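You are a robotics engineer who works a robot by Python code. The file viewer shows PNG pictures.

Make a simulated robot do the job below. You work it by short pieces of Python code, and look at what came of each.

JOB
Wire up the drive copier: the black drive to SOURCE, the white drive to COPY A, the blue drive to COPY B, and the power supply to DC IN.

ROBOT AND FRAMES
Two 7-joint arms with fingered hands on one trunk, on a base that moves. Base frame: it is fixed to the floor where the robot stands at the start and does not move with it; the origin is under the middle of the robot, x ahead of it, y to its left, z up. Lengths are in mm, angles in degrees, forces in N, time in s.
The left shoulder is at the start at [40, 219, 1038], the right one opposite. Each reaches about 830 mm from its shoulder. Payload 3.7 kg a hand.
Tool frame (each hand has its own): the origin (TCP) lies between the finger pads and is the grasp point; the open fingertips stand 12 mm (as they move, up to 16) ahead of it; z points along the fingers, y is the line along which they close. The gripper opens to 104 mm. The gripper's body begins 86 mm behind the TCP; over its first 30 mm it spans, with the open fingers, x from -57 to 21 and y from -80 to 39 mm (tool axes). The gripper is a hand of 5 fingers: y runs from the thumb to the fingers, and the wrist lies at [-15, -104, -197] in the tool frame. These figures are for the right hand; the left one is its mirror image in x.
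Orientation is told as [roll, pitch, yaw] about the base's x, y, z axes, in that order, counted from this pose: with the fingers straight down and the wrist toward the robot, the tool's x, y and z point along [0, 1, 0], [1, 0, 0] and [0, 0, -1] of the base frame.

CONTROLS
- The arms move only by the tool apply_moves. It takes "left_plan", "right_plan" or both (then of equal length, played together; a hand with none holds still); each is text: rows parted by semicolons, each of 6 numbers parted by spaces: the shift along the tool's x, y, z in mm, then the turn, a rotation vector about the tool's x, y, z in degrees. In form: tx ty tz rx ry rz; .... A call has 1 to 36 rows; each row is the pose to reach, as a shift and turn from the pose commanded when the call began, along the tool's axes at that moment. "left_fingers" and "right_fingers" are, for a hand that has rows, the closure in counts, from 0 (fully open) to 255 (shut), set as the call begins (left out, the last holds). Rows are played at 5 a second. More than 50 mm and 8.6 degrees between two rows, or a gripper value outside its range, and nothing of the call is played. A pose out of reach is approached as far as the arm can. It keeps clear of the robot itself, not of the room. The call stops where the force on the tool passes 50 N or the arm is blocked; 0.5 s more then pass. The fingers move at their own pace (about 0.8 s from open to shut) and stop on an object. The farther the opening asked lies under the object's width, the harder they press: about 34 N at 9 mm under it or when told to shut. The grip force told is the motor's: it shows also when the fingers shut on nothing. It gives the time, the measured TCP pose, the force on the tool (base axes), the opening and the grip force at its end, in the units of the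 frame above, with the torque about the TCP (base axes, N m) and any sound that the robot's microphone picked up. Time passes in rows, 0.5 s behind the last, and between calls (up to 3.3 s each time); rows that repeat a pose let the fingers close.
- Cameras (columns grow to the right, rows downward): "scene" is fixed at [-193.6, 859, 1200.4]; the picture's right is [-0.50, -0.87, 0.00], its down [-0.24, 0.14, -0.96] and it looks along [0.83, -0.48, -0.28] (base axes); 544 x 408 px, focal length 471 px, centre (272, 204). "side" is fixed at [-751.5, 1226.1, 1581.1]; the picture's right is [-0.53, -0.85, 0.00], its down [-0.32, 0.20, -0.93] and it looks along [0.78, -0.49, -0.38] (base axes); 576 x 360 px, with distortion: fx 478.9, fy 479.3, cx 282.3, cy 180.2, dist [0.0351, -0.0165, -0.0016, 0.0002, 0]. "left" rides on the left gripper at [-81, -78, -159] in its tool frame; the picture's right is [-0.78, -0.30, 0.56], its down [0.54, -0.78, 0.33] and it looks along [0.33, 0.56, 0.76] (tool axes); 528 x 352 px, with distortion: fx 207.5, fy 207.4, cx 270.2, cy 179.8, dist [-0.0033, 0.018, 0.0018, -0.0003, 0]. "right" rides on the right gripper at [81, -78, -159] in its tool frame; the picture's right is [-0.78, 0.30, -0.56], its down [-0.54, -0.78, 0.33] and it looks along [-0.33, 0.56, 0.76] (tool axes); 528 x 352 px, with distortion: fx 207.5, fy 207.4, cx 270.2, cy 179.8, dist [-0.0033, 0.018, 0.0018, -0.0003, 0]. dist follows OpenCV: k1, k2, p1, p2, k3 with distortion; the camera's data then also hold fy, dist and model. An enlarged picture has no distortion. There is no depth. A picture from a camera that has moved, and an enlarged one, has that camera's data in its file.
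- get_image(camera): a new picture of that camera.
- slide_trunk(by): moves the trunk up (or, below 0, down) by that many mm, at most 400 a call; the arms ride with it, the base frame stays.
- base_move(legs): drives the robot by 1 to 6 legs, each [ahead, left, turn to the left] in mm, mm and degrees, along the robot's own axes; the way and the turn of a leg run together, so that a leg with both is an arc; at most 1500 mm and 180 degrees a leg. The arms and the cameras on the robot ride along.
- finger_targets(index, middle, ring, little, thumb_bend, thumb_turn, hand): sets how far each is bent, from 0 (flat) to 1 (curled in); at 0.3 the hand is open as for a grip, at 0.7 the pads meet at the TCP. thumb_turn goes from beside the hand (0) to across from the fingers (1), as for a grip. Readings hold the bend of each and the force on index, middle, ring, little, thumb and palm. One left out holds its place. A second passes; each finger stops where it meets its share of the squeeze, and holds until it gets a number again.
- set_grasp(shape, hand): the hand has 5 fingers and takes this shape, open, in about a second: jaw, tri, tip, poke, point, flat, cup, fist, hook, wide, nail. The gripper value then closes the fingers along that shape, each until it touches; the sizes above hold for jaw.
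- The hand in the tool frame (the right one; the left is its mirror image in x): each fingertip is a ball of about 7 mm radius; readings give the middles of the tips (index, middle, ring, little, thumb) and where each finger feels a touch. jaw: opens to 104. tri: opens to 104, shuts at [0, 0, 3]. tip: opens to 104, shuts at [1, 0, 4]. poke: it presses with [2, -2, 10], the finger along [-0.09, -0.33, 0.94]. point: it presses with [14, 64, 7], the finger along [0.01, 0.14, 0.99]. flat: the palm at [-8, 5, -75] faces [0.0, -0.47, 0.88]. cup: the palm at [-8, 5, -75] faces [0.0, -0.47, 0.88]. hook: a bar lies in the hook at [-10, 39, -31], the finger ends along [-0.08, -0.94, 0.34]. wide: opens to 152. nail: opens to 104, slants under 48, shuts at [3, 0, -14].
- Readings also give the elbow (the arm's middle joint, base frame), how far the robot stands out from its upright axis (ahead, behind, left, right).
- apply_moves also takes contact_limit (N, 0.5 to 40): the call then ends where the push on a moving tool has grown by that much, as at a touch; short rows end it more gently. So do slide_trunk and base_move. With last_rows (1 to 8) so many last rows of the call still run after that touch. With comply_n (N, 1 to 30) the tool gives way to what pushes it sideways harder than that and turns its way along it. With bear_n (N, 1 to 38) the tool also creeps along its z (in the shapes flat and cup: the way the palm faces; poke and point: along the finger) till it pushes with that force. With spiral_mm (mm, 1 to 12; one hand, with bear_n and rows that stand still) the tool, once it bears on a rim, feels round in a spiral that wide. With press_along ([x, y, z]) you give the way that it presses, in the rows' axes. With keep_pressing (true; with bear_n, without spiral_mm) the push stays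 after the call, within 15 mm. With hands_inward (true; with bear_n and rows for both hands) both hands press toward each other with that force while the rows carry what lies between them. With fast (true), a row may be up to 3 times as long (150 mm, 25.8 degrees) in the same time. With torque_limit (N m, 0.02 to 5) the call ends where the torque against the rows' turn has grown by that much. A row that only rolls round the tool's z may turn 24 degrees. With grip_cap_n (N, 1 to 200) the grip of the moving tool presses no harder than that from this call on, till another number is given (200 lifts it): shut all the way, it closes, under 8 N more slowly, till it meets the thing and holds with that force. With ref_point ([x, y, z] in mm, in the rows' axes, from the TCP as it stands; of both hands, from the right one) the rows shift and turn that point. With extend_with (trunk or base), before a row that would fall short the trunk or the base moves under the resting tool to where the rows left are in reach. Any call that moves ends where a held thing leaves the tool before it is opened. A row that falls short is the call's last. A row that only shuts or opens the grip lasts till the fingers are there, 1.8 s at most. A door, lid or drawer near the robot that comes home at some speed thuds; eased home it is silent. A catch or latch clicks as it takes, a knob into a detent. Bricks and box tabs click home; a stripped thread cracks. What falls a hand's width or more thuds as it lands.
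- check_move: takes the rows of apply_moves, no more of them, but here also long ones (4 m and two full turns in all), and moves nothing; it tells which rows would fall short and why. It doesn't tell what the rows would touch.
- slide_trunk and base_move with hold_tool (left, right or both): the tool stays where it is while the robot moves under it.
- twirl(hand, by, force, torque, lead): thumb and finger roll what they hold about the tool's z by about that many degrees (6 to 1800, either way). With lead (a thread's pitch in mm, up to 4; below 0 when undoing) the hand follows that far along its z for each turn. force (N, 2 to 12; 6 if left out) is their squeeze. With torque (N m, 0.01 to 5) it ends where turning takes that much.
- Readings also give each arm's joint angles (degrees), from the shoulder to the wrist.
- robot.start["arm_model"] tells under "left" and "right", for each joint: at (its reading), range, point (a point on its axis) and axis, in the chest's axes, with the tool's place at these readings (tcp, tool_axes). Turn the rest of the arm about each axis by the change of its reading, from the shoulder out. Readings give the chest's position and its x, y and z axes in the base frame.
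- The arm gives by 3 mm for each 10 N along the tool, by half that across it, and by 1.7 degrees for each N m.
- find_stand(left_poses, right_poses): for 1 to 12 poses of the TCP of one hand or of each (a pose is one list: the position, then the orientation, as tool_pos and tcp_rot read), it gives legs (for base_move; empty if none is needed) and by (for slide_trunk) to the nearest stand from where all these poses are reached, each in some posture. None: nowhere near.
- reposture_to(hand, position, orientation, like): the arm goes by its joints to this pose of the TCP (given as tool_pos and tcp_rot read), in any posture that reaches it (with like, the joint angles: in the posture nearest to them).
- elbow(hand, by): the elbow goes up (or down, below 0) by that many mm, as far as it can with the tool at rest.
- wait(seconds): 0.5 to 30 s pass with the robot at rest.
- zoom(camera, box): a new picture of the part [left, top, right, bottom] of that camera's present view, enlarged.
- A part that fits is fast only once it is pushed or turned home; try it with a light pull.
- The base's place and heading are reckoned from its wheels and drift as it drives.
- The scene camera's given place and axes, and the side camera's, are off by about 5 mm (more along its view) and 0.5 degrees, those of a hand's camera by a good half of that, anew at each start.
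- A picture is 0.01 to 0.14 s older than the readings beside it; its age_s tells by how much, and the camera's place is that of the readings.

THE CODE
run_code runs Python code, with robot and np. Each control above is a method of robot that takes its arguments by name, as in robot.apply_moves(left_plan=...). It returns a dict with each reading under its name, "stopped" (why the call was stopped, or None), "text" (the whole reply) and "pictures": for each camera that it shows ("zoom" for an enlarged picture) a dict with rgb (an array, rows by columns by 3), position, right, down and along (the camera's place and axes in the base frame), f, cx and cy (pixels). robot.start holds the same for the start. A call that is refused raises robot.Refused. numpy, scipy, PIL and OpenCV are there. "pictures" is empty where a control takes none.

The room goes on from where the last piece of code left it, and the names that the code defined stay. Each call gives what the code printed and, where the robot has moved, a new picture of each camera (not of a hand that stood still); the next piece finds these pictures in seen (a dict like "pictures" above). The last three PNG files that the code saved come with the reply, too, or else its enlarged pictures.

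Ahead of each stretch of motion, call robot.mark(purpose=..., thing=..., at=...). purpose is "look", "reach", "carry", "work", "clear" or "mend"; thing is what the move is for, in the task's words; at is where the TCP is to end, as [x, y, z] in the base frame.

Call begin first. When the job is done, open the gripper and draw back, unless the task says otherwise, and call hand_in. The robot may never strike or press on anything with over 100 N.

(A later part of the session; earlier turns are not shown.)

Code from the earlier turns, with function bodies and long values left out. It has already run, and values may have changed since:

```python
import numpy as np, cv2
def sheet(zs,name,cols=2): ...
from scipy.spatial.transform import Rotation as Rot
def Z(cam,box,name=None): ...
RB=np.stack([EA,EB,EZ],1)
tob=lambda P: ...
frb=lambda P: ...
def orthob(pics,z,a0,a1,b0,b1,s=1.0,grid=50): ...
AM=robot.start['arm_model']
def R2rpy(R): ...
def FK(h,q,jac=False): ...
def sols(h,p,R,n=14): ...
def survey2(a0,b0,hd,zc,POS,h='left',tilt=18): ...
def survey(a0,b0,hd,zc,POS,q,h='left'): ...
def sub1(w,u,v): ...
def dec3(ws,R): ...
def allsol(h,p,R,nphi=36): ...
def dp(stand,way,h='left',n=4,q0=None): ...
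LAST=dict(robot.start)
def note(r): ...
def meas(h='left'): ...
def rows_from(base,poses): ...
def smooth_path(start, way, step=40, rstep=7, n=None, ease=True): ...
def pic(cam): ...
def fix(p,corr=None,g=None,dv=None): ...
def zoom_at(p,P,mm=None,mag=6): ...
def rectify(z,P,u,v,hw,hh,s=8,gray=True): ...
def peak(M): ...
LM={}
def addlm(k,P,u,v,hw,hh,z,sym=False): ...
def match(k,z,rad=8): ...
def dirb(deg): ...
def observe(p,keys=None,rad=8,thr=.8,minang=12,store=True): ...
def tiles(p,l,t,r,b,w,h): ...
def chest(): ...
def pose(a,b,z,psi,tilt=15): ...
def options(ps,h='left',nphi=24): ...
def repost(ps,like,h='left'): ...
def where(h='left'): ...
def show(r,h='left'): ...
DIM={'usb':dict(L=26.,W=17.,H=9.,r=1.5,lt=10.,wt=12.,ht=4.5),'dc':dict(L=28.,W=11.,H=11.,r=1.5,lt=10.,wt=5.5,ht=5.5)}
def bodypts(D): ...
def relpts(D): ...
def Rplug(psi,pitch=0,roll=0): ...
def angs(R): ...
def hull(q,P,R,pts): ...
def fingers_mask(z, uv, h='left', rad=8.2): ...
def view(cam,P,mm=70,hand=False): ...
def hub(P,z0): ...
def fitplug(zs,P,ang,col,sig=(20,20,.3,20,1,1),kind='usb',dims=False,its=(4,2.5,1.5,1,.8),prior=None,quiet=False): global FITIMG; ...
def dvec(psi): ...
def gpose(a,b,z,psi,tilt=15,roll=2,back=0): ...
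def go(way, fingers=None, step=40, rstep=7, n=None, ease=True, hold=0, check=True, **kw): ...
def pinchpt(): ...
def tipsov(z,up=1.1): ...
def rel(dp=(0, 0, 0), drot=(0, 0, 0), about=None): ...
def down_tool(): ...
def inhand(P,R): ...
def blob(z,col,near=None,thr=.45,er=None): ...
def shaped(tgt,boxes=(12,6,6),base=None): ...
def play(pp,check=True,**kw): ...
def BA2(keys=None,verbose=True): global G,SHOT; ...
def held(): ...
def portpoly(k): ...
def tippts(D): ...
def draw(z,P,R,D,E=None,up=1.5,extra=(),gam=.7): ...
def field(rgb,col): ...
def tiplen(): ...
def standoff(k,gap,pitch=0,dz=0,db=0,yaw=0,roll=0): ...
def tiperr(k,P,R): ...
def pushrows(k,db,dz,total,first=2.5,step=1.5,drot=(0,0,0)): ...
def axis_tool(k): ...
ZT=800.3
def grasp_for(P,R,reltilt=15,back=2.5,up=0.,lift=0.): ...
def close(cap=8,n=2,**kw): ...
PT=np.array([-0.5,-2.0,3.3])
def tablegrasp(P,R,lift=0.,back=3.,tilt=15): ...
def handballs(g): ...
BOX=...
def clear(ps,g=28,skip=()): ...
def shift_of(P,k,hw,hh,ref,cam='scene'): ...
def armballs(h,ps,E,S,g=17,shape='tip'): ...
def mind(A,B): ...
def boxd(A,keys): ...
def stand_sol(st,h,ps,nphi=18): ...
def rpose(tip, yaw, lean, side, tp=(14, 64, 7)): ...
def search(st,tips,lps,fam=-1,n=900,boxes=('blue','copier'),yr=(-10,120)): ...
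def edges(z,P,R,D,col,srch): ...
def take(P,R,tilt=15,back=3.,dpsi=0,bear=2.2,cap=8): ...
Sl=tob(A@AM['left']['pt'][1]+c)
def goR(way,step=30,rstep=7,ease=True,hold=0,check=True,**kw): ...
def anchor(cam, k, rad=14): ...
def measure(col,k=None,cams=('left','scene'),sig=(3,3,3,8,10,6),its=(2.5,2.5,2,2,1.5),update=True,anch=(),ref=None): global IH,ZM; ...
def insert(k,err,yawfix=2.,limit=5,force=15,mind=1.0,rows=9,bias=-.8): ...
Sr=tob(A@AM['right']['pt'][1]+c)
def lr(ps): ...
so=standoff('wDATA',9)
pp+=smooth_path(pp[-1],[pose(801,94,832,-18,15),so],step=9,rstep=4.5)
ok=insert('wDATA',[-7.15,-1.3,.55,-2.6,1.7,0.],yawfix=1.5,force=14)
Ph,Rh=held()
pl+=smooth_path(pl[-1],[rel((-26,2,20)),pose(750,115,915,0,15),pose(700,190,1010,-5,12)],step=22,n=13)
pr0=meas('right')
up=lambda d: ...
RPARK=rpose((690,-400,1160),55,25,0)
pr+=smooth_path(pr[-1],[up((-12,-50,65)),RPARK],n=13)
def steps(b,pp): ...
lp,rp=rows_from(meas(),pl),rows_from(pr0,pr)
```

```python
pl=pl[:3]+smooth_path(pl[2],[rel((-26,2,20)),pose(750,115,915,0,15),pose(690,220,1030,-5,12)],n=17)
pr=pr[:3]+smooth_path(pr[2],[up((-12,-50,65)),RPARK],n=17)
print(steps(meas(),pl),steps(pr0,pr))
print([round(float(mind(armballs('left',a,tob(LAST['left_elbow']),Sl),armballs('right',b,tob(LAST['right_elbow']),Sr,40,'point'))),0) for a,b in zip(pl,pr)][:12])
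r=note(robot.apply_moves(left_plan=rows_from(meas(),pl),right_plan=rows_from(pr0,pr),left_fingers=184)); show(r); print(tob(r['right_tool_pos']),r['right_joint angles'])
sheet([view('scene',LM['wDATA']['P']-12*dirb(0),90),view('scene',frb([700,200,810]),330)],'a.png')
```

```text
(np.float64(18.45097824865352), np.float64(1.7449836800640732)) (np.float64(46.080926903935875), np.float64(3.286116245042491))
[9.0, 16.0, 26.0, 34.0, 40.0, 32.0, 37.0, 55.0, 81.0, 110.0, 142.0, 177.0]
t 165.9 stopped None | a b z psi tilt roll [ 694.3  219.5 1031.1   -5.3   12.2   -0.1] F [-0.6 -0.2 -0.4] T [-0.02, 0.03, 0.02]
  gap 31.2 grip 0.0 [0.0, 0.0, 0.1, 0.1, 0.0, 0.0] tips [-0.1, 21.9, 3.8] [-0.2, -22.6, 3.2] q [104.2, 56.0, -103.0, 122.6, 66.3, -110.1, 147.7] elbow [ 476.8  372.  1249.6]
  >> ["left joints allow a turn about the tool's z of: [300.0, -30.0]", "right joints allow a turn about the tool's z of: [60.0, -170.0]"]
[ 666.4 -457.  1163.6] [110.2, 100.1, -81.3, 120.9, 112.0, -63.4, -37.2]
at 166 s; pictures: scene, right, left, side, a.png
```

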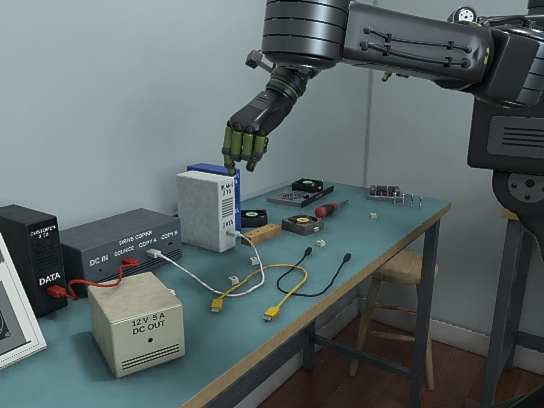

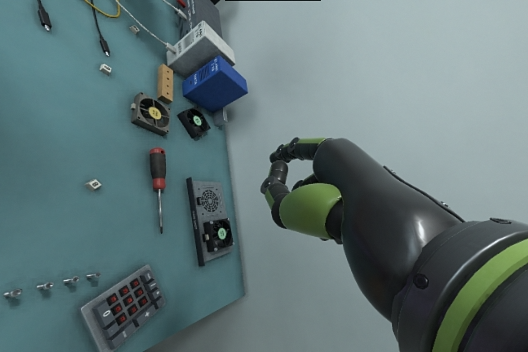

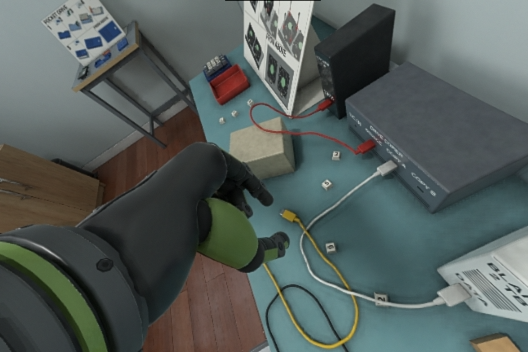

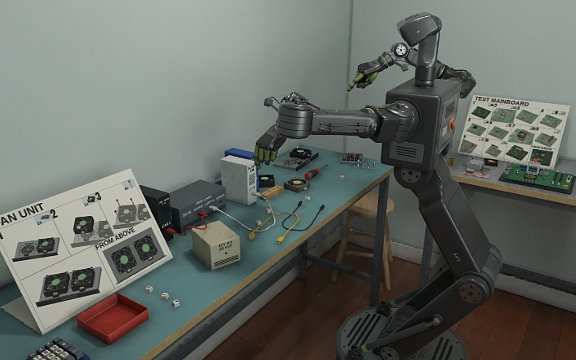

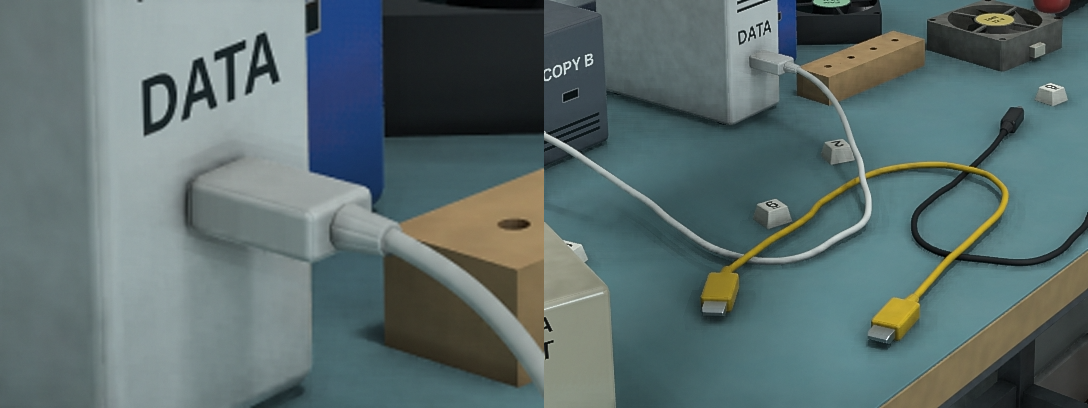

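```python
import inspect
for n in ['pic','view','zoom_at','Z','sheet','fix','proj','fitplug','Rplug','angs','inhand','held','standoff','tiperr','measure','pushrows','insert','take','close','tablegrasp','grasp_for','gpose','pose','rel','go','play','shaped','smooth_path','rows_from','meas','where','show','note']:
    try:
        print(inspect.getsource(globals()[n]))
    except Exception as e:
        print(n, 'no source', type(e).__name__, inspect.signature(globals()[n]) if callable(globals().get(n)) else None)
```

```text
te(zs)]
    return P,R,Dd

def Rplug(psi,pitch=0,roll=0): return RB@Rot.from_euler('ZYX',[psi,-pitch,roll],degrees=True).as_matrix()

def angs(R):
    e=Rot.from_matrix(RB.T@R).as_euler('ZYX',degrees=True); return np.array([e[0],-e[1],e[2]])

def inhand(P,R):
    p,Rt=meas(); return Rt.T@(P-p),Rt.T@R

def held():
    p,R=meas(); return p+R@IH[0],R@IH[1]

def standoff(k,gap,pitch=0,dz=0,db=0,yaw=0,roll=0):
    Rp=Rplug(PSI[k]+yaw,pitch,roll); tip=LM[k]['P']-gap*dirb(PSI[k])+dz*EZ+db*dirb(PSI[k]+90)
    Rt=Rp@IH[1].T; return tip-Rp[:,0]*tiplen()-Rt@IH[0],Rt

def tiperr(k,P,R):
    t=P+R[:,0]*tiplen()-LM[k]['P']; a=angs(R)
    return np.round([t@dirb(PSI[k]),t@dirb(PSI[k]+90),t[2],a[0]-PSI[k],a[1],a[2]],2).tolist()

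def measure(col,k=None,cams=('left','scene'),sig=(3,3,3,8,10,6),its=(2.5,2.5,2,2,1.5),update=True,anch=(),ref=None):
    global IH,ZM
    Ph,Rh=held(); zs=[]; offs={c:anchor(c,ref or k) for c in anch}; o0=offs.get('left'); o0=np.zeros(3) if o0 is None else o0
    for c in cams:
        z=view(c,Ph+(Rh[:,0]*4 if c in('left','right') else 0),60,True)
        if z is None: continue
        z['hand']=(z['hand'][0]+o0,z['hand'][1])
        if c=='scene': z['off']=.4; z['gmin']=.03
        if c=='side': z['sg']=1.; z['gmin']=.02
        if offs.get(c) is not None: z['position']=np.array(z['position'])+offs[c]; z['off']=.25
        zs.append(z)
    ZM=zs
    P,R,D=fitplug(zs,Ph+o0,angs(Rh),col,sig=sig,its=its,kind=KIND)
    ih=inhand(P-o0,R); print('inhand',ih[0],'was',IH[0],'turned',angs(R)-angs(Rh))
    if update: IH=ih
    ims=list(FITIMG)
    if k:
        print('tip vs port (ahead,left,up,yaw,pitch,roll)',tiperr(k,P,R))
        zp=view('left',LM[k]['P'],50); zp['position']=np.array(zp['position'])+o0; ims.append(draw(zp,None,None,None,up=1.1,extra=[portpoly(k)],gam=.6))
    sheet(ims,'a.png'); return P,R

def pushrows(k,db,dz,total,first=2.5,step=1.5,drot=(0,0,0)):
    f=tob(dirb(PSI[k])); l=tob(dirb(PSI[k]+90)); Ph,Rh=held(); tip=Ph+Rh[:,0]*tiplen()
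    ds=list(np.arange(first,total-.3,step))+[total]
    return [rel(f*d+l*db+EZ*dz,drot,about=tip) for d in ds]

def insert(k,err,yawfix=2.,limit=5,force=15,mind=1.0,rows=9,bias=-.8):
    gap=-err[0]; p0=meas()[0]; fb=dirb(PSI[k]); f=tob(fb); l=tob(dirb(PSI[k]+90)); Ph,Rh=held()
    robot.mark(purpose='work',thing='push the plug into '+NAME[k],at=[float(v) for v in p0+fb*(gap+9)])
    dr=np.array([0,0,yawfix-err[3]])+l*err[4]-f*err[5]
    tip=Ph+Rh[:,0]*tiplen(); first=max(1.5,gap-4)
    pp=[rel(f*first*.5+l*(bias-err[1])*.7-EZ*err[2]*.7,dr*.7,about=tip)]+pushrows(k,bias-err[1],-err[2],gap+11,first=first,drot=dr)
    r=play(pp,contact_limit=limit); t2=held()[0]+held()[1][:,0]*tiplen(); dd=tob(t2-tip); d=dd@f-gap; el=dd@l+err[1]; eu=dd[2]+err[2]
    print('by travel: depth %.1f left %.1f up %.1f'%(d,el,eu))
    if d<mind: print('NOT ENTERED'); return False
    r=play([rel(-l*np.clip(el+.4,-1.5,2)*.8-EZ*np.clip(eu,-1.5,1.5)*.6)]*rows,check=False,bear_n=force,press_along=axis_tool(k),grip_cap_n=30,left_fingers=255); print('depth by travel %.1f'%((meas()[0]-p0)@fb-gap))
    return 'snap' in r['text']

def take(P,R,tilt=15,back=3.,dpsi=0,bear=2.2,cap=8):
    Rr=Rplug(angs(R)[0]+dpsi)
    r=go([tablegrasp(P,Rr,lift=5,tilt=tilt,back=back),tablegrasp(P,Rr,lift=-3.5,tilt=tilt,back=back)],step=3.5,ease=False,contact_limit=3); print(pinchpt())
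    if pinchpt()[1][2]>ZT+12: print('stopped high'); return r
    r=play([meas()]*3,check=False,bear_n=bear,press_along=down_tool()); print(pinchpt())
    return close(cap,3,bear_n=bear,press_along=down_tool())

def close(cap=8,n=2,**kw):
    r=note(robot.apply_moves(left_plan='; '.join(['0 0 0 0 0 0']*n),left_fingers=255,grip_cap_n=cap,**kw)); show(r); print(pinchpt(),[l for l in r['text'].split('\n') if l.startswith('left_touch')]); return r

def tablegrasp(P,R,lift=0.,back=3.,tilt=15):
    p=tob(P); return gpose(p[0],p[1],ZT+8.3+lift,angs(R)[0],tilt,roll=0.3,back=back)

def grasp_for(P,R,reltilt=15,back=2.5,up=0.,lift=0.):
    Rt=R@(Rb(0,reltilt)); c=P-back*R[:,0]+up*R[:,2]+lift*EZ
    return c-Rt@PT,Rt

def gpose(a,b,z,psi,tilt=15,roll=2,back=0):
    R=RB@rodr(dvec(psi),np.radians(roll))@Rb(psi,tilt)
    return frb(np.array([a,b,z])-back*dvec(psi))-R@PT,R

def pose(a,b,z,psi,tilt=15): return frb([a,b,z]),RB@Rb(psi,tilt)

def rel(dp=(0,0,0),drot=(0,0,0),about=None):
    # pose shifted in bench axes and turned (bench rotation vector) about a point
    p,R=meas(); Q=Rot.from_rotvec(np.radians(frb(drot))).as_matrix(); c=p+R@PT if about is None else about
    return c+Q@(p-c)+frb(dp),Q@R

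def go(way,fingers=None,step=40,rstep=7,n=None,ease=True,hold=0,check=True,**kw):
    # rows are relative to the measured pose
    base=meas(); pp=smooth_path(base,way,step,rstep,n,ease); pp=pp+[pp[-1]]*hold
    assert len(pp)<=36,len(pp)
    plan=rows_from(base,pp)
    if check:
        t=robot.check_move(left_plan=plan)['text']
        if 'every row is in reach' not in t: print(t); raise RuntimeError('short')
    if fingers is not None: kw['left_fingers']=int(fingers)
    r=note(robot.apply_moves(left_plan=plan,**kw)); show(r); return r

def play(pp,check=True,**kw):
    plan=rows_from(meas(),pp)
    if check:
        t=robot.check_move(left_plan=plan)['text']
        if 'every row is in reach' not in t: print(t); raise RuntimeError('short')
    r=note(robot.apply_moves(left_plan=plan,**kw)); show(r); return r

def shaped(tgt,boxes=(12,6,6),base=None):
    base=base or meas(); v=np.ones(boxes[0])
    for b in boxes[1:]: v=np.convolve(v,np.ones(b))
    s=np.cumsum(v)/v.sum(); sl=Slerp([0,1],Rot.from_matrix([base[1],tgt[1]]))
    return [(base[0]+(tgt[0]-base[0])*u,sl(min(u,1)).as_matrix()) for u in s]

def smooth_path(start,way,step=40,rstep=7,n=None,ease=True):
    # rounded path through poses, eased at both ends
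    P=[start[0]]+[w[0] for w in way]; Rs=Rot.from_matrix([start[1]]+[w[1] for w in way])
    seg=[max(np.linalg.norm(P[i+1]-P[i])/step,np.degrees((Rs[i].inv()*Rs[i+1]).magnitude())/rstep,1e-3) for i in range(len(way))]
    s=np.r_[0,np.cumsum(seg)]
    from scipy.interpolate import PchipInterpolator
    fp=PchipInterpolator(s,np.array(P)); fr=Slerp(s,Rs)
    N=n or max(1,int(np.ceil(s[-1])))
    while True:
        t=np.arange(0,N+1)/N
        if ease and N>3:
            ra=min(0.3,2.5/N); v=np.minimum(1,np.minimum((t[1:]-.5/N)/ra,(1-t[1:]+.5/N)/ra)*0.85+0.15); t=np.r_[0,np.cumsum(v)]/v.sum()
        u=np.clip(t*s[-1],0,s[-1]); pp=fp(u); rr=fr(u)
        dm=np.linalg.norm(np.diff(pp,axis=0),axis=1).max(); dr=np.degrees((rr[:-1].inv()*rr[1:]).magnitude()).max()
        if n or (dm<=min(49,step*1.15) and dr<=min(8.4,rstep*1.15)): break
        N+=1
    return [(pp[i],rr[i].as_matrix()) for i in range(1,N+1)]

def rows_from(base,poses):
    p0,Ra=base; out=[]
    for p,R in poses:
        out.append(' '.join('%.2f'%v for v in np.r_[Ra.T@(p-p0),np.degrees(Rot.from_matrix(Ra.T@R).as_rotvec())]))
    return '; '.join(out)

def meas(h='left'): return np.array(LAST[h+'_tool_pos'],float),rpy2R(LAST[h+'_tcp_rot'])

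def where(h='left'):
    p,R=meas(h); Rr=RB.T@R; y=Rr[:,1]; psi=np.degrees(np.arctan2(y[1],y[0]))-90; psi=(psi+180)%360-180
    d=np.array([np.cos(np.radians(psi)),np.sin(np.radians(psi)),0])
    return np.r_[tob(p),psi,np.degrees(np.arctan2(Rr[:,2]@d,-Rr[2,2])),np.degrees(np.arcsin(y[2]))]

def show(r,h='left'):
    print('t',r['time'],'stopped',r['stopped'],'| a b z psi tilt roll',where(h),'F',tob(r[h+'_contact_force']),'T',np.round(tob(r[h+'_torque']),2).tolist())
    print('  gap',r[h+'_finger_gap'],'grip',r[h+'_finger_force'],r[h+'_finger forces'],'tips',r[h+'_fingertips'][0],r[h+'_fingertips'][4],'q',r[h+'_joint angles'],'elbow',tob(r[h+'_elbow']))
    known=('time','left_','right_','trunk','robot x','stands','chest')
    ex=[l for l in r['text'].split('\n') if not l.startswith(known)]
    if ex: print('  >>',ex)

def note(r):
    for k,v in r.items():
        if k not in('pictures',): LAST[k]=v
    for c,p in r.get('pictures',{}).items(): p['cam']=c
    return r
at 166 s; pictures: none, as the robot has not moved
```

```python
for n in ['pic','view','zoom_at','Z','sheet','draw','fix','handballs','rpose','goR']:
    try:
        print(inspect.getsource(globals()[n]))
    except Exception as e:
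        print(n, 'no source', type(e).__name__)
print(BOX); print(DIM); print(PT)
from PIL import Image
ps=[pic(c) for c in ('scene','left','side')]
sheet([Image.fromarray(p['rgb']).resize((p['rgb'].shape[1]*2,p['rgb'].shape[0]*2)) for p in ps[:2]],'a.png')
```

```text
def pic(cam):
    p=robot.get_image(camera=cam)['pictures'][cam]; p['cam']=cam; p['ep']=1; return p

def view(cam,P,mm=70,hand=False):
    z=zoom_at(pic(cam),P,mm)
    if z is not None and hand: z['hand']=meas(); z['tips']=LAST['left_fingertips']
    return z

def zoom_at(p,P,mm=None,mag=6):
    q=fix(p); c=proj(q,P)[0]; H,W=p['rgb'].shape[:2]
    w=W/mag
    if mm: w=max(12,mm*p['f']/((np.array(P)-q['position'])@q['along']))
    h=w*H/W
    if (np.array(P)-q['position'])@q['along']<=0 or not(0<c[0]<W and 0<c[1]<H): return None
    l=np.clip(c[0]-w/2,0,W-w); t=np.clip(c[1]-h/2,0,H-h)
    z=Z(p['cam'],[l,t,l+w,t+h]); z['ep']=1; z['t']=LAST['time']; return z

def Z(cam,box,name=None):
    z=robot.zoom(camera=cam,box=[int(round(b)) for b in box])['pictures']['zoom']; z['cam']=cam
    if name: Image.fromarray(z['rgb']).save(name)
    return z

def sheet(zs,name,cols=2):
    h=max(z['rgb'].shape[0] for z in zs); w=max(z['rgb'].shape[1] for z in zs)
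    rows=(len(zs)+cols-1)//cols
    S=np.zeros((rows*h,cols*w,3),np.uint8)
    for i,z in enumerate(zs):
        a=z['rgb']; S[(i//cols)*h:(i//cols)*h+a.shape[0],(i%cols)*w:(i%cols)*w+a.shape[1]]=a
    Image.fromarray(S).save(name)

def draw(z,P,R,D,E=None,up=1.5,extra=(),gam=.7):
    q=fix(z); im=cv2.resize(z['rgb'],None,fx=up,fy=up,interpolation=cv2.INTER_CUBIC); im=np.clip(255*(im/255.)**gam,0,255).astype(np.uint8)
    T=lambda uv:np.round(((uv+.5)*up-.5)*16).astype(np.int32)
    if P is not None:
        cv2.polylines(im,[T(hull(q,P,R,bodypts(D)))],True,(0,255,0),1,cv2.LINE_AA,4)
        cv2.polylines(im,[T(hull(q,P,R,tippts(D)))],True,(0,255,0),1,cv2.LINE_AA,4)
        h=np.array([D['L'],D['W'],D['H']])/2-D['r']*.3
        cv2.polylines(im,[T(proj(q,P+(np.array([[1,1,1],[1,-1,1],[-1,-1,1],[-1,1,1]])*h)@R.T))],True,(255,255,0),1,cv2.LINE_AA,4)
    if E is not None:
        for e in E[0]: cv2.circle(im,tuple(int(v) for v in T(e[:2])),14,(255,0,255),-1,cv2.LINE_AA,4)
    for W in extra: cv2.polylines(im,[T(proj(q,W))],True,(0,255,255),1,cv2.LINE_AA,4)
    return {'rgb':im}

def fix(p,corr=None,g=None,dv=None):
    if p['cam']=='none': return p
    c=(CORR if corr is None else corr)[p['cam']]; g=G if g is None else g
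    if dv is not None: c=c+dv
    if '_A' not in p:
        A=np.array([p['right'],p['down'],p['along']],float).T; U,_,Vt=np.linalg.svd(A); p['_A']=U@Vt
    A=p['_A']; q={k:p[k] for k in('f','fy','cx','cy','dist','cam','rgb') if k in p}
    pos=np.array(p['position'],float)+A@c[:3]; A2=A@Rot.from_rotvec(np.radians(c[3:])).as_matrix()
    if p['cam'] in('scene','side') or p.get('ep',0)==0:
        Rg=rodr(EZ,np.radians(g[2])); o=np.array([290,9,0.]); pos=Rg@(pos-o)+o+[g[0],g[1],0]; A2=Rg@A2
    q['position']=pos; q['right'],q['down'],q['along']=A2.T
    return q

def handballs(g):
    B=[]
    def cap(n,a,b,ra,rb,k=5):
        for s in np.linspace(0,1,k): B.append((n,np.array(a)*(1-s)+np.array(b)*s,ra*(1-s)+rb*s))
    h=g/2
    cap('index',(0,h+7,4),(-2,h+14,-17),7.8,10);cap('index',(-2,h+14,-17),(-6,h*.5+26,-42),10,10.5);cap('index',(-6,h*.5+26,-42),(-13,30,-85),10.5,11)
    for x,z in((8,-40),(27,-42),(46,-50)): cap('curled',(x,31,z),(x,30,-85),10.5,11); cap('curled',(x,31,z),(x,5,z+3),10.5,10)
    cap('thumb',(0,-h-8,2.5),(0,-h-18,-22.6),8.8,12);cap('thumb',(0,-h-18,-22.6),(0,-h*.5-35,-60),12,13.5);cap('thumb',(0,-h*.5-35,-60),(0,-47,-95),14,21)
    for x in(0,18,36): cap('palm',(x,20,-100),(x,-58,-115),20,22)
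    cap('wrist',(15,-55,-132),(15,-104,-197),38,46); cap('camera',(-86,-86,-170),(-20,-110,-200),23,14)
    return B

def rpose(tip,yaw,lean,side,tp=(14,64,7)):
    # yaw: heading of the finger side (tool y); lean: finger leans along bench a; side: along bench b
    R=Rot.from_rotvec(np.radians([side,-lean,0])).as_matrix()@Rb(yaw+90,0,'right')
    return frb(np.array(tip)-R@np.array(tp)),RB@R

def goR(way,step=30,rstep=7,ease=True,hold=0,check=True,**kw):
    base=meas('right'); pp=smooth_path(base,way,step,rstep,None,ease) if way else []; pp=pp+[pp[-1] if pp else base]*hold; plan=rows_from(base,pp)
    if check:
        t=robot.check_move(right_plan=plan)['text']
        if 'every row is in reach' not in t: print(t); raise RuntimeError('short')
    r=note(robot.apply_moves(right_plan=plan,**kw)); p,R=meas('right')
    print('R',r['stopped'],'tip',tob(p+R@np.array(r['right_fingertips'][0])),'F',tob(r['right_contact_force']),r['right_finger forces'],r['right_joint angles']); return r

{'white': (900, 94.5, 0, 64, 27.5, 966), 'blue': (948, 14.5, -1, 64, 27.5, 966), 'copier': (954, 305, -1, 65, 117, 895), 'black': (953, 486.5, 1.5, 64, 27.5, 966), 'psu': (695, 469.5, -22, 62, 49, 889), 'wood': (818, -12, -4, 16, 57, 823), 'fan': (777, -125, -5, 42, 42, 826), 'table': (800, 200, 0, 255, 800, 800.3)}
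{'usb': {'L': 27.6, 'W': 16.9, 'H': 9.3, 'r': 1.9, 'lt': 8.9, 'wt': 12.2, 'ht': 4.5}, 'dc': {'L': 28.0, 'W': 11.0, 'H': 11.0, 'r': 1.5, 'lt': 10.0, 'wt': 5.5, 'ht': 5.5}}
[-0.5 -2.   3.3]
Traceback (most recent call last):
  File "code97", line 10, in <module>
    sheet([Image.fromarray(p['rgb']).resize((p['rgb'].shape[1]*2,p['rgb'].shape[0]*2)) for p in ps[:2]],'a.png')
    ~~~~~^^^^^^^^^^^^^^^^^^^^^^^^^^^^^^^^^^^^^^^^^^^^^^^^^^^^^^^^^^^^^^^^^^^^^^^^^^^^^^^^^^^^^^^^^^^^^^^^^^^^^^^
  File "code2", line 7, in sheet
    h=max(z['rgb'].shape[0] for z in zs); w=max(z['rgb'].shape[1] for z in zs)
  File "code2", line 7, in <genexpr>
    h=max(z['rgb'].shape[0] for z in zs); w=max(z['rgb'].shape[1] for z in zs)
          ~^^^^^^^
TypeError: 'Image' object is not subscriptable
at 166 s; pictures: none, as the robot has not moved
```

```python
zb=Z('scene',[150,170,450,395])
sheet([{'rgb':cv2.resize(ps[1]['rgb'],None,fx=2,fy=2,interpolation=cv2.INTER_CUBIC)}],'a.png',1)
sheet([{'rgb':cv2.resize(ps[0]['rgb'],None,fx=2,fy=2,interpolation=cv2.INTER_CUBIC)}],'b.png',1)
```

```text
at 166 s; pictures: a.png, b.png
```

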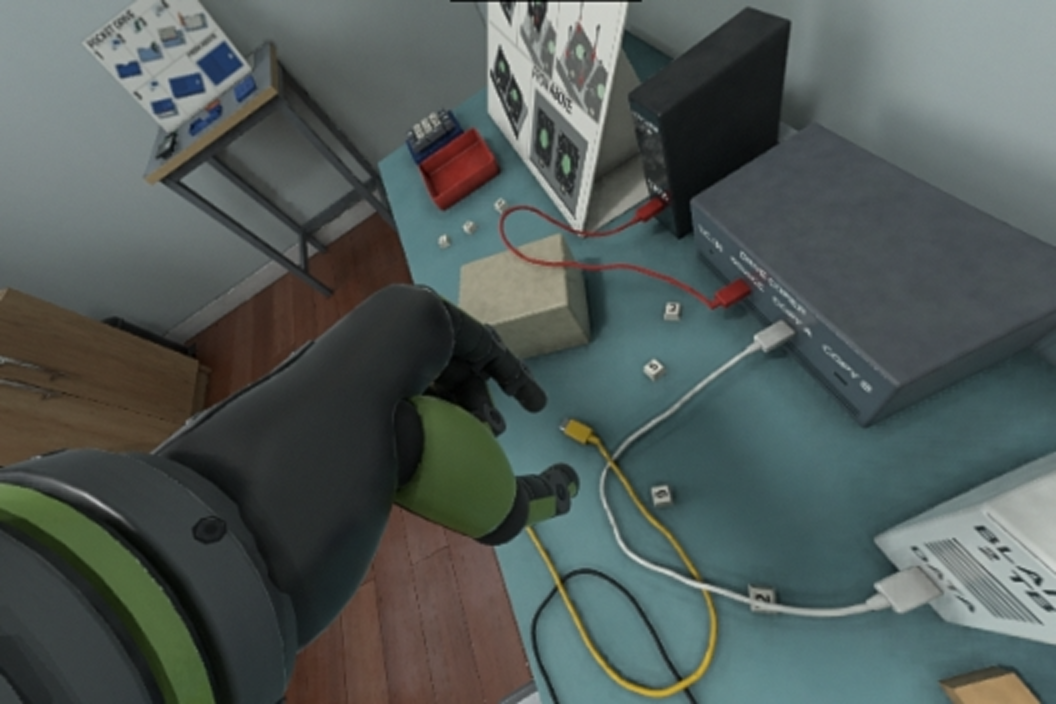

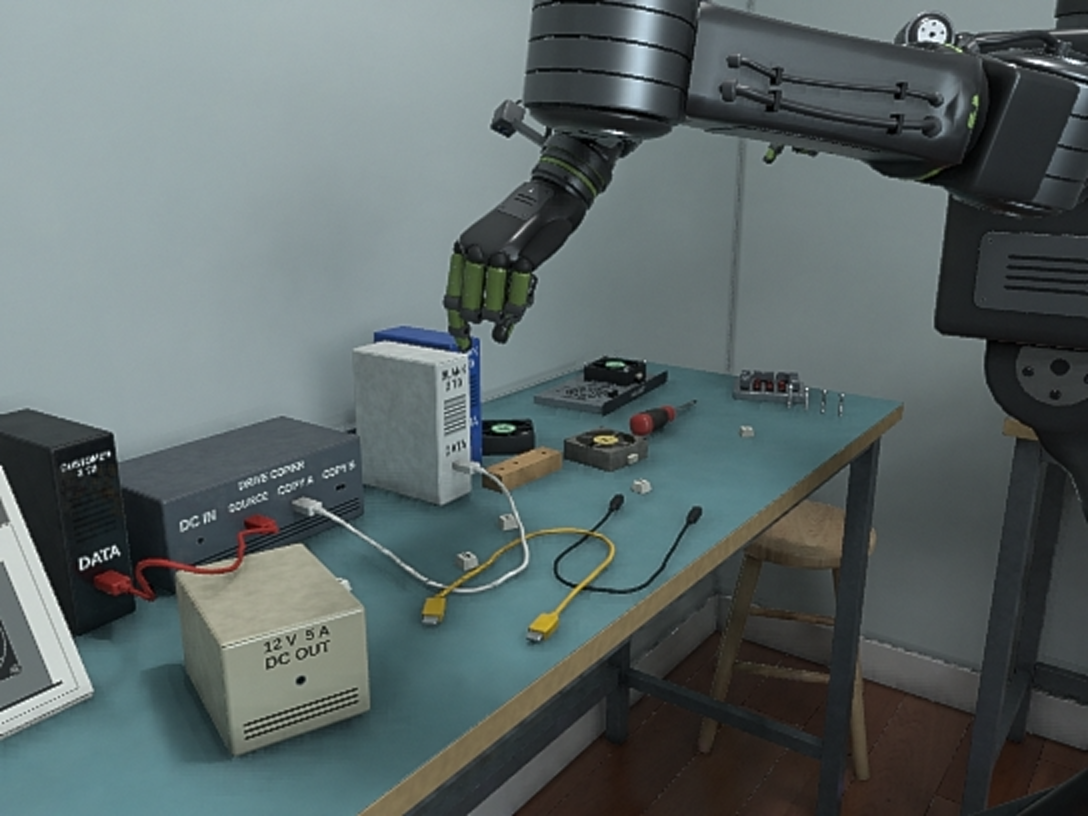

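```python
KIND='usb'
YP={}
ims=[]
for nm,p0,psi in (('Y1',(672,315),130),('Y2',(586,281),100)):
    P=frb([p0[0],p0[1],ZT+4.7]); zs=[]
    for c in ('left','scene','side'):
        if nm=='Y2' and c=='left': continue
        z=view(c,P,80)
        if z is None: continue
        if c=='scene': z['off']=.5
        if c=='side': z['sg']=1.
        zs.append(z)
    P,R,D=fitplug(zs,P,[psi,0,0],'yellow',sig=(20,20,.5,20,3,2),its=(5,4,2.5,1.5,1,.8))
    YP[nm]=(P,R); ims+=FITIMG[:2]
sheet(ims,'a.png')
TY=tiles(pic('scene'),130,215,400,345,92,68)
o=orthob(TY,ZT+2,540,960,-80,460,1.6)
Image.fromarray(o).save('b.png') if isinstance(o,np.ndarray) else o.save('b.png')
```

```text
plug [680.21, 310.94, 805.27, 122.95, -2.51, 0.91] sd [0.08, 0.17, 0.33, 0.21, 0.86, 0.87] n [115, 96, 97] off [0.0, -0.2, 0.2, -0.1]
plug [586.18, 279.15, 805.11, 102.69, -2.89, 1.06] sd [0.85, 1.13, 0.5, 0.68, 0.95, 1.28] n [89, 81] off [0.2, 0.0]
at 166 s; pictures: a.png, b.png
```

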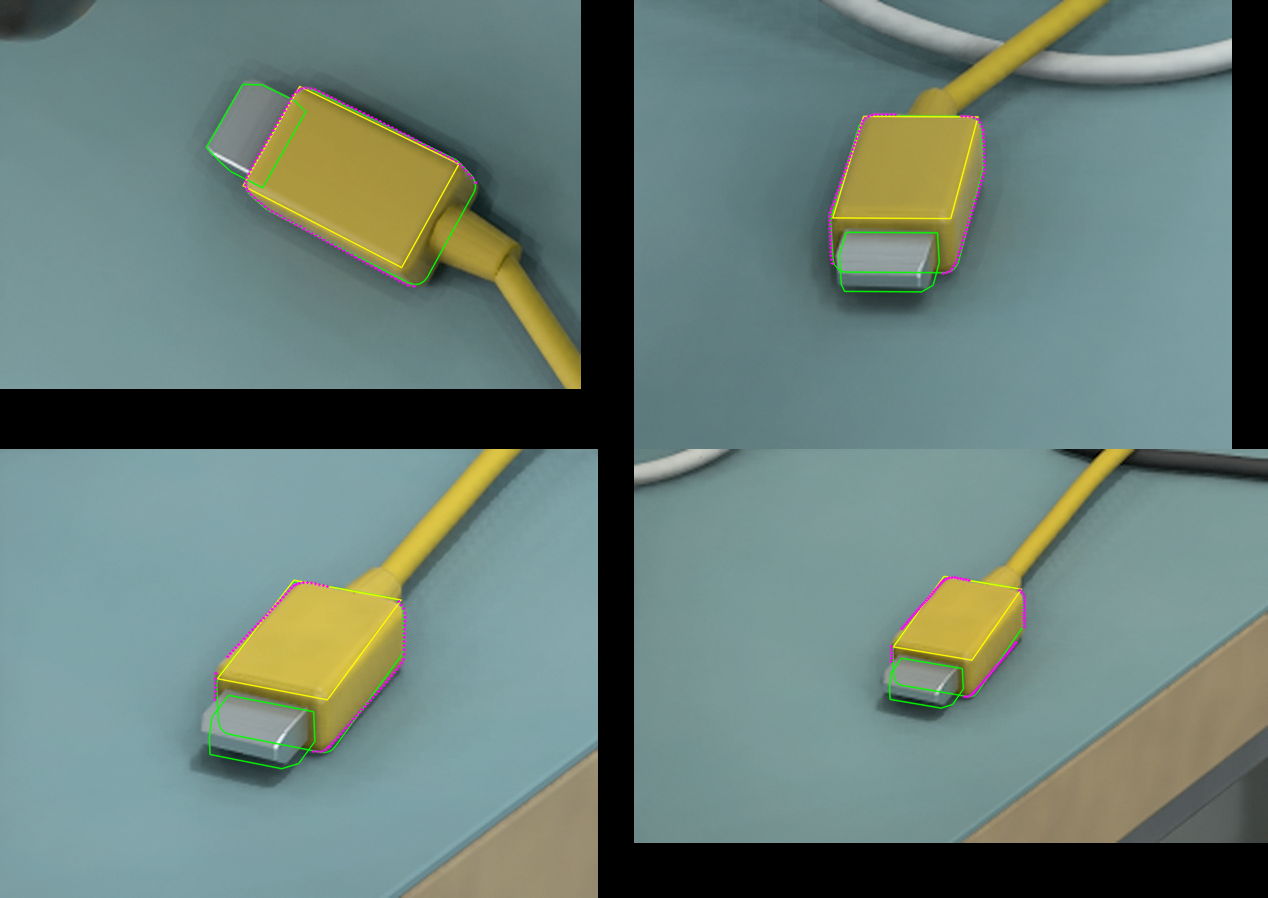

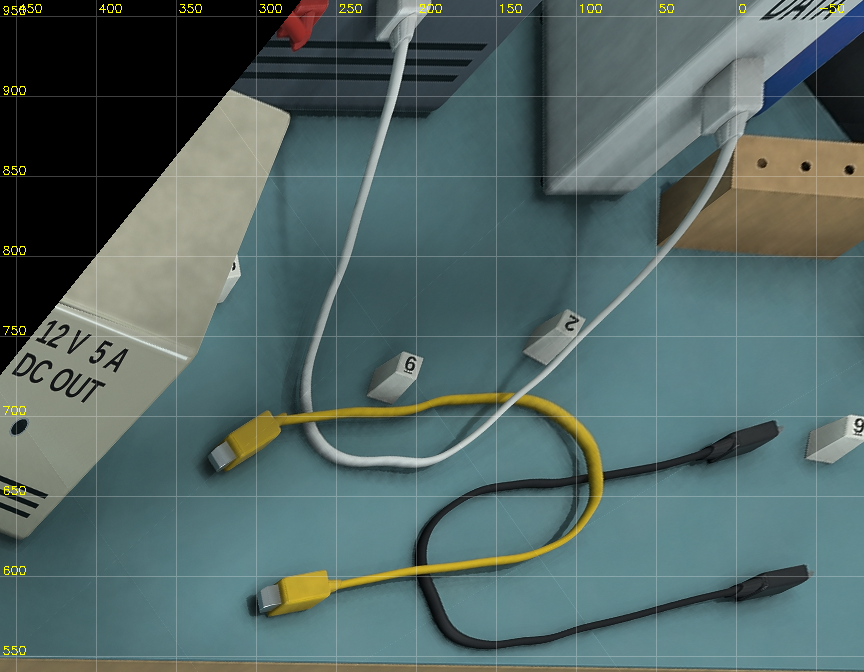

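```python
c,A=chest(); print(tob(c),np.degrees(np.arctan2((RB.T@A)[1,0],(RB.T@A)[0,0])))
st=(tob(c)[0],tob(c)[1],2.5,tob(c)[2])
way=[(680,311,1000,123,12),(680,311,808,123,12),(692,280,880,100,12),(740,250,905,60,12),(800,228,890,15,12),(862,221.5,848,-1,12),(800,225,900,10,12),(620,270,930,90,12),(586,279,808,103,12),(620,200,950,70,12),(750,60,950,10,12),(820,17,880,0,12),(860,16,848,-1,12)]
for dz in (0,-30,25):
    res=dp((st[0],st[1],st[2],st[3]+dz),way)
    for k,(v,pth) in res.items():
        print(dz,k,round(v,1))
        if v>0 and dz==0: print(np.round(pth).astype(int))
print(AM['left']['rg'])
print(np.round(options(pose(680,311,1000,123,12))[:12]).astype(int))
```

```text
[ 270.2 -108.7 1202.4] 2.52680013579452
0 A -1.0
0 B 8.8
[[ 112   44 -138   63  -45  106   42    9  267  426   77]
 [  84   36 -135   46  -45   91   32   12  303  390  -40]
 [  87   41 -114   64  -71  104   33   11  292  410  -18]
 [  98   31 -127   73  -80   99    8   16  319  367   27]
 [ 100   29 -132   82 -101   84  -19   15  323  357   38]
 [  87   27 -119   67 -117   78  -38   28  329  346  -24]
 [  97   33 -124   85 -109   88  -23   23  314  377   26]
 [ 105   51 -127   94  -69  100   38   15  249  452   44]
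 [  89   51 -129   87  -69   84   43   18  252  453  -15]
 [ 108   41 -127  105  -69   99   37   16  282  412   69]
 [ 110   11 -129   93  -86   91   -4   18  340  261   95]
 [  91    5 -119   71 -105   93  -20   22  358  226   -5]
 [  79    1 -107   53 -119   93  -32   22  351  205  -63]]
-30 A -1.0
-30 B 5.5
25 A -1.0
25 B 10.3
[[ -66.  170.]
 [ -23.  147.]
 [-147.  147.]
 [   2.  144.]
 [-164.  164.]
 [-115.  115.]
 [-172.  172.]]
[[ 109   -2  131   63   33  100   -9   15  604  128 1296]
 [ 103   -6  118   63   44  105  -15   10  612  107 1266]
 [ 103   -6  118   63 -136 -105  165    7  612  107 1266]
 [ 110   45 -132   63  131 -108 -137    7  516  334 1269]
 [ 110   45 -132   63  -49  108   43    7  516  334 1269]
 [  96   -9  104   63 -125 -112  159    3  617   94 1231]
 [  96   -9  104   63   55  112  -21    3  617   94 1231]
 [ 114    4  144   63   21   97   -2    3  593  155 1319]
 [ -64  141   31   63  142 -102 -143    2  525  314 1299]
 [ -64  141   31   63  -38  102   37    2  525  314 1299]
 [ 109   -2  131   63 -147 -100  171    1  604  128 1296]
 [ 100   49 -112   63  121 -115 -131    0  509  348 1235]]
at 166 s; pictures: none, as the robot has not moved
```

```python
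q0=np.array(LAST['left_joint angles'],float); c,A=chest()
def sweep(q0,q1,n=12,verbose=True):
    worst=1e9; amax=0; 
    for s in np.linspace(0,1,n+1):
        q=q0+(q1-q0)*s; p,R,pts=FK('left',q); ps_=(c+A@p,A@R); E=tob(c+A@pts[3]); S=tob(c+A@pts[1])
        B=armballs('left',ps_,E,S,31); d=boxd(B,list(BOX)); worst=min(worst,d); amax=max(amax,(B[:,0]+B[:,3]).max())
        if verbose: print(round(s,2),np.round(tob(ps_[0])),np.round(E),'clear',round(d),'amax',round((B[:,0]+B[:,3]).max()),'bmax',round((B[:,1]+B[:,3]).max()))
    return worst,amax
for tgt in [(680,311,930,123,12),(680,311,900,123,12),(670,300,950,115,12)]:
    o=options(pose(*tgt),nphi=48); o=o[(o[:,5]>0)&(o[:,2]<0)&(o[:,0]>0)]
    print(tgt,np.round(o[:3]).astype(int))
    print(sweep(q0,o[0,:7],verbose=tgt[2]==930))
```

```text
(680, 311, 930, 123, 12) [[ 100   44 -130   61  -51  101   41   14  527  331 1233]
 [  96   46 -121   61  -57  105   44   10  522  338 1218]
 [ 104   42 -139   61  -45   99   38    8  534  322 1247]]
0.0 [ 695.  218. 1032.] [ 478.  370. 1247.] clear 164 amax 757 bmax 430
0.08 [ 764.  193. 1029.] [ 483.  367. 1246.] clear 103 amax 780 bmax 427
0.17 [ 825.  170. 1039.] [ 487.  364. 1245.] clear 70 amax 847 bmax 424
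0.25 [ 871.  146. 1054.] [ 492.  361. 1244.] clear 73 amax 898 bmax 421
0.33 [ 900.  122. 1067.] [ 496.  358. 1243.] clear 81 amax 929 bmax 418
0.42 [ 910.  100. 1069.] [ 500.  354. 1242.] clear 80 amax 939 bmax 414
0.5 [ 904.   84. 1057.] [ 504.  351. 1241.] clear 67 amax 936 bmax 411
0.58 [ 885.   79. 1031.] [ 508.  348. 1240.] clear 42 amax 922 bmax 408
0.67 [855.  92. 994.] [ 512.  344. 1239.] clear 9 amax 892 bmax 404
0.75 [816. 125. 957.] [ 516.  341. 1237.] clear 13 amax 853 bmax 401
0.83 [773. 177. 927.] [ 520.  338. 1236.] clear 41 amax 833 bmax 398
0.92 [726. 242. 916.] [ 524.  334. 1235.] clear 102 amax 840 bmax 394
1.0 [680. 311. 930.] [ 527.  331. 1233.] clear 84 amax 846 bmax 422
(np.float64(9.434074802084933), np.float64(938.8841736255987))
(680, 311, 900, 123, 12) [[  94   44 -125   58  -55  101   41   14  530  330 1208]
 [  98   42 -134   58  -48   98   39   13  536  323 1222]
 [  90   46 -115   58  -61  104   43   11  524  336 1193]]
(np.float64(-4.6806889575032535), np.float64(943.3722800852859))
(670, 300, 950, 115, 12) [[ 104   46 -130   69  -54  103   41   12  519  336 1249]
 [ 100   48 -120   69  -60  106   43    9  514  344 1231]
 [ 109   43 -139   69  -49   99   38    8  525  326 1266]]
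(np.float64(27.813459920007706), np.float64(924.3498238870237))
at 166 s; pictures: none, as the robot has not moved
```

```python
def dev(q0,q1,n=16):
    P=np.array([FK('left',q0+(q1-q0)*s)[0] for s in np.linspace(0,1,n+1)]); a,b=P[0],P[-1]; d=b-a
    t=np.clip((P-a)@d/(d@d),0,1); return np.linalg.norm(P-a-t[:,None]*d,axis=1).max(), min(a[2],b[2])-P[:,2].min()
out=[]
for a_ in (640,680,720):
  for b_ in (230,270,310):
    for z_ in (970,1000):
      for psi in (70,95,120):
        for tl in (0,12,25):
            o=options(pose(a_,b_,z_,psi,tl),nphi=36); o=o[(o[:,5]>0)&(o[:,2]<0)&(o[:,0]>0)&(o[:,7]>7)]
            if len(o)==0: continue
            d=dev(q0,o[0,:7]); w=sweep(q0,o[0,:7],8,False)
            out.append((round(d[0]),round(d[1]),round(w[0]),a_,b_,z_,psi,tl,np.round(o[0,:8]).astype(int).tolist()))
out.sort()
for o in out[:14]: print(o)
print([o for o in out if o[3]==680 and o[4]==310 and o[7]==12])
```

```text
(231, 5, 63, 640, 310, 970, 120, 0, [113, 58, -133, 78, -49, 99, 38, 14])
(236, 12, 55, 640, 310, 970, 95, 0, [115, 53, -137, 82, -57, 102, 20, 10])
(243, 0, 77, 640, 270, 970, 120, 0, [107, 58, -123, 84, -51, 99, 46, 16])
(243, 12, 58, 640, 310, 970, 120, 12, [110, 53, -131, 77, -54, 103, 47, 12])
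(243, 21, 60, 640, 310, 970, 95, 12, [115, 49, -138, 85, -62, 102, 30, 9])
(246, 10, 69, 640, 270, 970, 120, 12, [113, 49, -136, 82, -49, 98, 51, 11])
(246, 15, 69, 640, 310, 1000, 120, 12, [116, 52, -136, 77, -50, 105, 46, 10])
(246, 15, 71, 640, 310, 970, 70, 0, [112, 54, -130, 90, -72, 106, 6, 9])
(247, 0, 86, 640, 230, 970, 120, 0, [111, 55, -128, 88, -47, 93, 50, 19])
(247, 2, 92, 640, 270, 1000, 120, 0, [115, 57, -128, 84, -48, 101, 46, 14])
(249, 4, 86, 640, 310, 1000, 120, 0, [111, 61, -123, 78, -53, 106, 42, 9])
(250, 8, 76, 640, 270, 970, 95, 0, [110, 53, -127, 86, -58, 103, 29, 12])
(251, 1, 95, 640, 230, 1000, 120, 0, [117, 54, -132, 88, -44, 95, 50, 15])
(251, 20, 81, 640, 310, 1000, 70, 0, [119, 53, -134, 91, -69, 107, 5, 8])
[(253, 19, 22, 680, 310, 970, 120, 12, [107, 44, -135, 64, -49, 104, 40, 11]), (255, 25, 33, 680, 310, 1000, 120, 12, [113, 43, -139, 64, -46, 106, 39, 8]), (261, 24, 30, 680, 310, 970, 95, 12, [107, 44, -130, 73, -64, 106, 27, 9]), (263, 30, 40, 680, 310, 1000, 95, 12, [113, 43, -134, 74, -61, 108, 26, 7]), (264, 26, 54, 680, 310, 970, 70, 12, [108, 47, -127, 86, -79, 107, 14, 8]), (268, 32, 61, 680, 310, 1000, 70, 12, [114, 46, -130, 86, -75, 108, 13, 7])]
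at 166 s; pictures: none, as the robot has not moved
```

```python
from scipy.optimize import minimize
P1,R1=YP['Y1']
hov=tablegrasp(P1,Rplug(angs(R1)[0]),lift=110,tilt=12,back=4)
o=options(hov,nphi=72); o=o[(o[:,5]>0)&(o[:,2]<0)&(o[:,0]>0)]; q1=o[0,:7]; print(np.round(o[0]))
rg=AM['left']['rg']
def qpath(x,n=24):
    s=np.linspace(0,1,n+1)[:,None]; return q0+(q1-q0)*s+np.sin(np.pi*s)*x[:7]+np.sin(2*np.pi*s)*x[7:]
def evalp(x,n=16,verbose=False):
    Q=qpath(x,n); L=0; Aa=0; pen=0; prev=None
    for q in Q:
        p,R,pts=FK('left',q); ps_=(c+A@p,A@R); E=tob(c+A@pts[3]); S=tob(c+A@pts[1]); B=armballs('left',ps_,E,S,31); d=boxd(B,['white','blue','copier','black','psu','table'])
        mg=min((q-rg[:,0]).min(),(rg[:,1]-q).min()); pen+=max(0,75-d)**2*.1+max(0,13-mg)**2*2+max(0,340-E[1])**2*.01
        if prev is not None: L+=np.sum((ps_[0]-prev[0])**2); Aa+=np.degrees(Rot.from_matrix(prev[1].T@ps_[1]).magnitude())**2
        prev=ps_
        if verbose: print(np.round(tob(ps_[0])),np.round(E),np.round(q).astype(int),round(d))
    return np.sqrt(L*n)*.5+np.sqrt(Aa*n)*2+pen+np.sqrt((np.diff(Q,axis=0)**2).sum()*n)*1.0
import time; t0=time.time()
r_=minimize(evalp,np.zeros(14),method='L-BFGS-B',options=dict(maxiter=25,eps=.2)); xb=r_.x; print(r_.fun,time.time()-t0); evalp(xb,16,True)
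```

```text
[ 100.   43. -132.   60.  -49.  100.   41.   15.  533.  325. 1231.]
1019.672464701436 27.492610216140747
[ 695.  218. 1032.] [ 478.  370. 1247.] [ 104   56 -103  123   66 -110  148] 164
[ 709.  235. 1009.] [ 444.  392. 1236.] [ 104   63 -108  126   54  -97  138] 157
[718. 243. 993.] [ 410.  408. 1226.] [ 103   70 -113  128   43  -84  128] 156
[723. 245. 983.] [ 378.  418. 1216.] [ 103   77 -118  129   32  -70  119] 152
[727. 243. 976.] [ 351.  424. 1209.] [ 104   81 -122  129   23  -55  111] 145
[731. 240. 971.] [ 332.  426. 1204.] [ 104   85 -125  126   15  -40  104] 143
[733. 239. 965.] [ 321.  427. 1201.] [ 104   87 -128  122    9  -25   98] 136
[734. 241. 958.] [ 319.  427. 1200.] [ 105   87 -131  116    4   -9   92] 133
[733. 247. 950.] [ 325.  427. 1201.] [ 106   86 -132  108   -1    7   87] 128
[729. 255. 944.] [ 338.  426. 1205.] [ 106   84 -133  100   -5   22   83] 121
[722. 264. 938.] [ 358.  422. 1211.] [ 106   80 -134   92   -9   36   78] 113
[714. 273. 932.] [ 383.  417. 1218.] [ 106   75 -134   84  -14   50   73] 102
[704. 280. 927.] [ 412.  407. 1225.] [ 106   69 -134   78  -19   62   68] 94
[694. 287. 922.] [ 442.  393. 1230.] [ 105   63 -134   72  -26   73   62] 88
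[686. 294. 918.] [ 474.  375. 1234.] [ 103   57 -133   67  -33   83   55] 85
[681. 300. 918.] [ 504.  352. 1234.] [ 102   50 -133   63  -41   92   48] 84
[681. 305. 922.] [ 533.  325. 1232.] [ 100   43 -132   60  -49  100   41] 85
at 166 s; pictures: none, as the robot has not moved
```

```python
def cart(Q,tgt):
    base=meas(); F=[FK('left',q) for q in Q]; PP=[(c+A@f_[0],A@f_[1]) for f_ in F]; n=len(PP)-1
    e0=(base[0]-PP[0][0],Rot.from_matrix(base[1]@PP[0][1].T).as_rotvec()); e1=(tgt[0]-PP[-1][0],Rot.from_matrix(tgt[1]@PP[-1][1].T).as_rotvec())
    out=[]
    for i,(p,R) in enumerate(PP):
        s=i/n; U,_,Vt=np.linalg.svd(R); out.append((p+e0[0]*(1-s)+e1[0]*s,Rot.from_rotvec(e0[1]*(1-s)+e1[1]*s).as_matrix()@U@Vt))
    return out[1:]
for sc in (1,.7,.4,0):
    pp=cart(qpath(xb*sc,32),hov); 
    dr=max(np.degrees(Rot.from_matrix(pp[i][1].T@pp[i+1][1]).magnitude()) for i in range(len(pp)-1)); dm=max(np.linalg.norm(pp[i][0]-pp[i+1][0]) for i in range(len(pp)-1))
    print(sc,round(dr,1),round(dm,1),robot.check_move(left_plan=rows_from(meas(),pp))['text'])
pp=smooth_path(meas(),[hov]); print(len(pp),robot.check_move(left_plan=rows_from(meas(),pp))['text'])
```

```text
1 9.0 14.5 left hand would fall short: row 26, 27, 28, 29, 30, 31, 32 (row 26: joint 7 at its end (1 is at the shoulder); short by 5.0 mm and 281.0 degrees; another posture of the arm reaches the last pose; with extend_with the robot looks for a place from which the rows are in reach)
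left fingertips at the last pose, as now bent (base frame): [[488.0, 535.0, 917.0], [518.0, 547.0, 966.0], [535.0, 539.0, 971.0], [545.0, 534.0, 974.0], [513.0, 573.0, 918.0]]
0.7 8.5 15.3 left hand would fall short: row 26 (row 26: joint 3, 7 at its end (1 is at the shoulder); short by 9.0 mm and 284.0 degrees; another posture of the arm reaches the last pose; with extend_with the robot looks for a place from which the rows are in reach)
left fingertips at the last pose, as now bent (base frame): [[488.0, 535.0, 917.0], [518.0, 547.0, 966.0], [535.0, 539.0, 971.0], [545.0, 534.0, 974.0], [513.0, 573.0, 918.0]]
0.4 8.3 19.6 left hand would fall short: row 25 (row 25: joint 3 at its end (1 is at the shoulder); short by 15.0 mm and 298.0 degrees; another posture of the arm reaches the last pose; with extend_with the robot looks for a place from which the rows are in reach)
left fingertips at the last pose, as now bent (base frame): [[488.0, 535.0, 917.0], [518.0, 547.0, 966.0], [535.0, 539.0, 971.0], [545.0, 534.0, 974.0], [513.0, 573.0, 918.0]]
0 8.7 31.3 left hand would fall short: row 25, 26, 27, 28, 29, 30, 31, 32 (row 25: joint 3, 7 at its end (1 is at the shoulder); short by 9.0 mm and 111.0 degrees; another posture of the arm reaches the last pose; with extend_with the robot looks for a place from which the rows are in reach)
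left fingertips at the last pose, as now bent (base frame): [[488.0, 535.0, 917.0], [518.0, 547.0, 966.0], [535.0, 539.0, 971.0], [545.0, 534.0, 974.0], [513.0, 573.0, 918.0]]
19 left hand would fall short: row 6, 7, 8, 9, 10, 11, 12, 13, 14, 15, 16, 17, 18, 19 (row 6: joint 6, 7 at its end (1 is at the shoulder); short by 7.0 mm and 7.0 degrees; another posture of the arm reaches the last pose; with extend_with the robot looks for a place from which the rows are in reach)
left fingertips at the last pose, as now bent (base frame): [[488.0, 535.0, 917.0], [518.0, 547.0, 966.0], [535.0, 539.0, 971.0], [545.0, 534.0, 974.0], [513.0, 573.0, 918.0]]
at 166 s; pictures: scene, side
```

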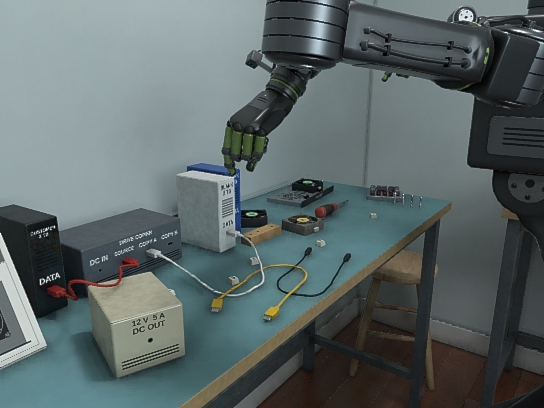

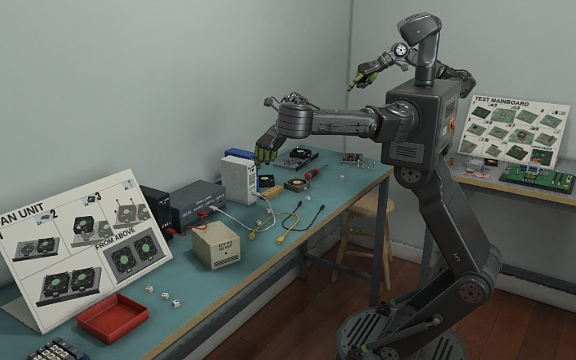

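```python
tg=pose(645,305,1000,121,8)
o=options(tg,nphi=72); o=o[(o[:,5]>0)&(o[:,2]<0)&(o[:,0]>0)]; print(np.round(o[0]),sweep(q0,o[0,:7],12,False),dev(q0,o[0,:7]))
robot.mark(purpose='reach',thing='the yellow lead\'s plug for COPY B',at=[float(v) for v in tablegrasp(P1,Rplug(angs(R1)[0]),tilt=12,back=4)[0]])
try:
    r=repost(tg,o[0,:7]); show(r)
except robot.Refused as e: print('refused',e)
```

```text
[ 116.   52. -136.   77.  -48.  103.   44.   11.  479.  361. 1282.] (np.float64(67.3637265780529), np.float64(912.2496610116002)) (np.float64(244.60419341876707), np.float64(12.008566484470634))
t 171.2 stopped None | a b z psi tilt roll [644.1 305.2 999.2 120.9   7.9  -0.2] F [-1.  -0.  -0.4] T [0.02, -0.04, 0.0]
  gap 31.2 grip 0.0 [0.0, 0.0, 0.1, 0.0, 0.1, 0.0] tips [-0.1, 21.9, 3.8] [-0.2, -22.6, 3.2] q [114.7, 53.6, -132.3, 77.2, -50.1, 104.3, 45.8] elbow [ 475.6  367.1 1274.8]
at 171 s; pictures: scene, left, side
```

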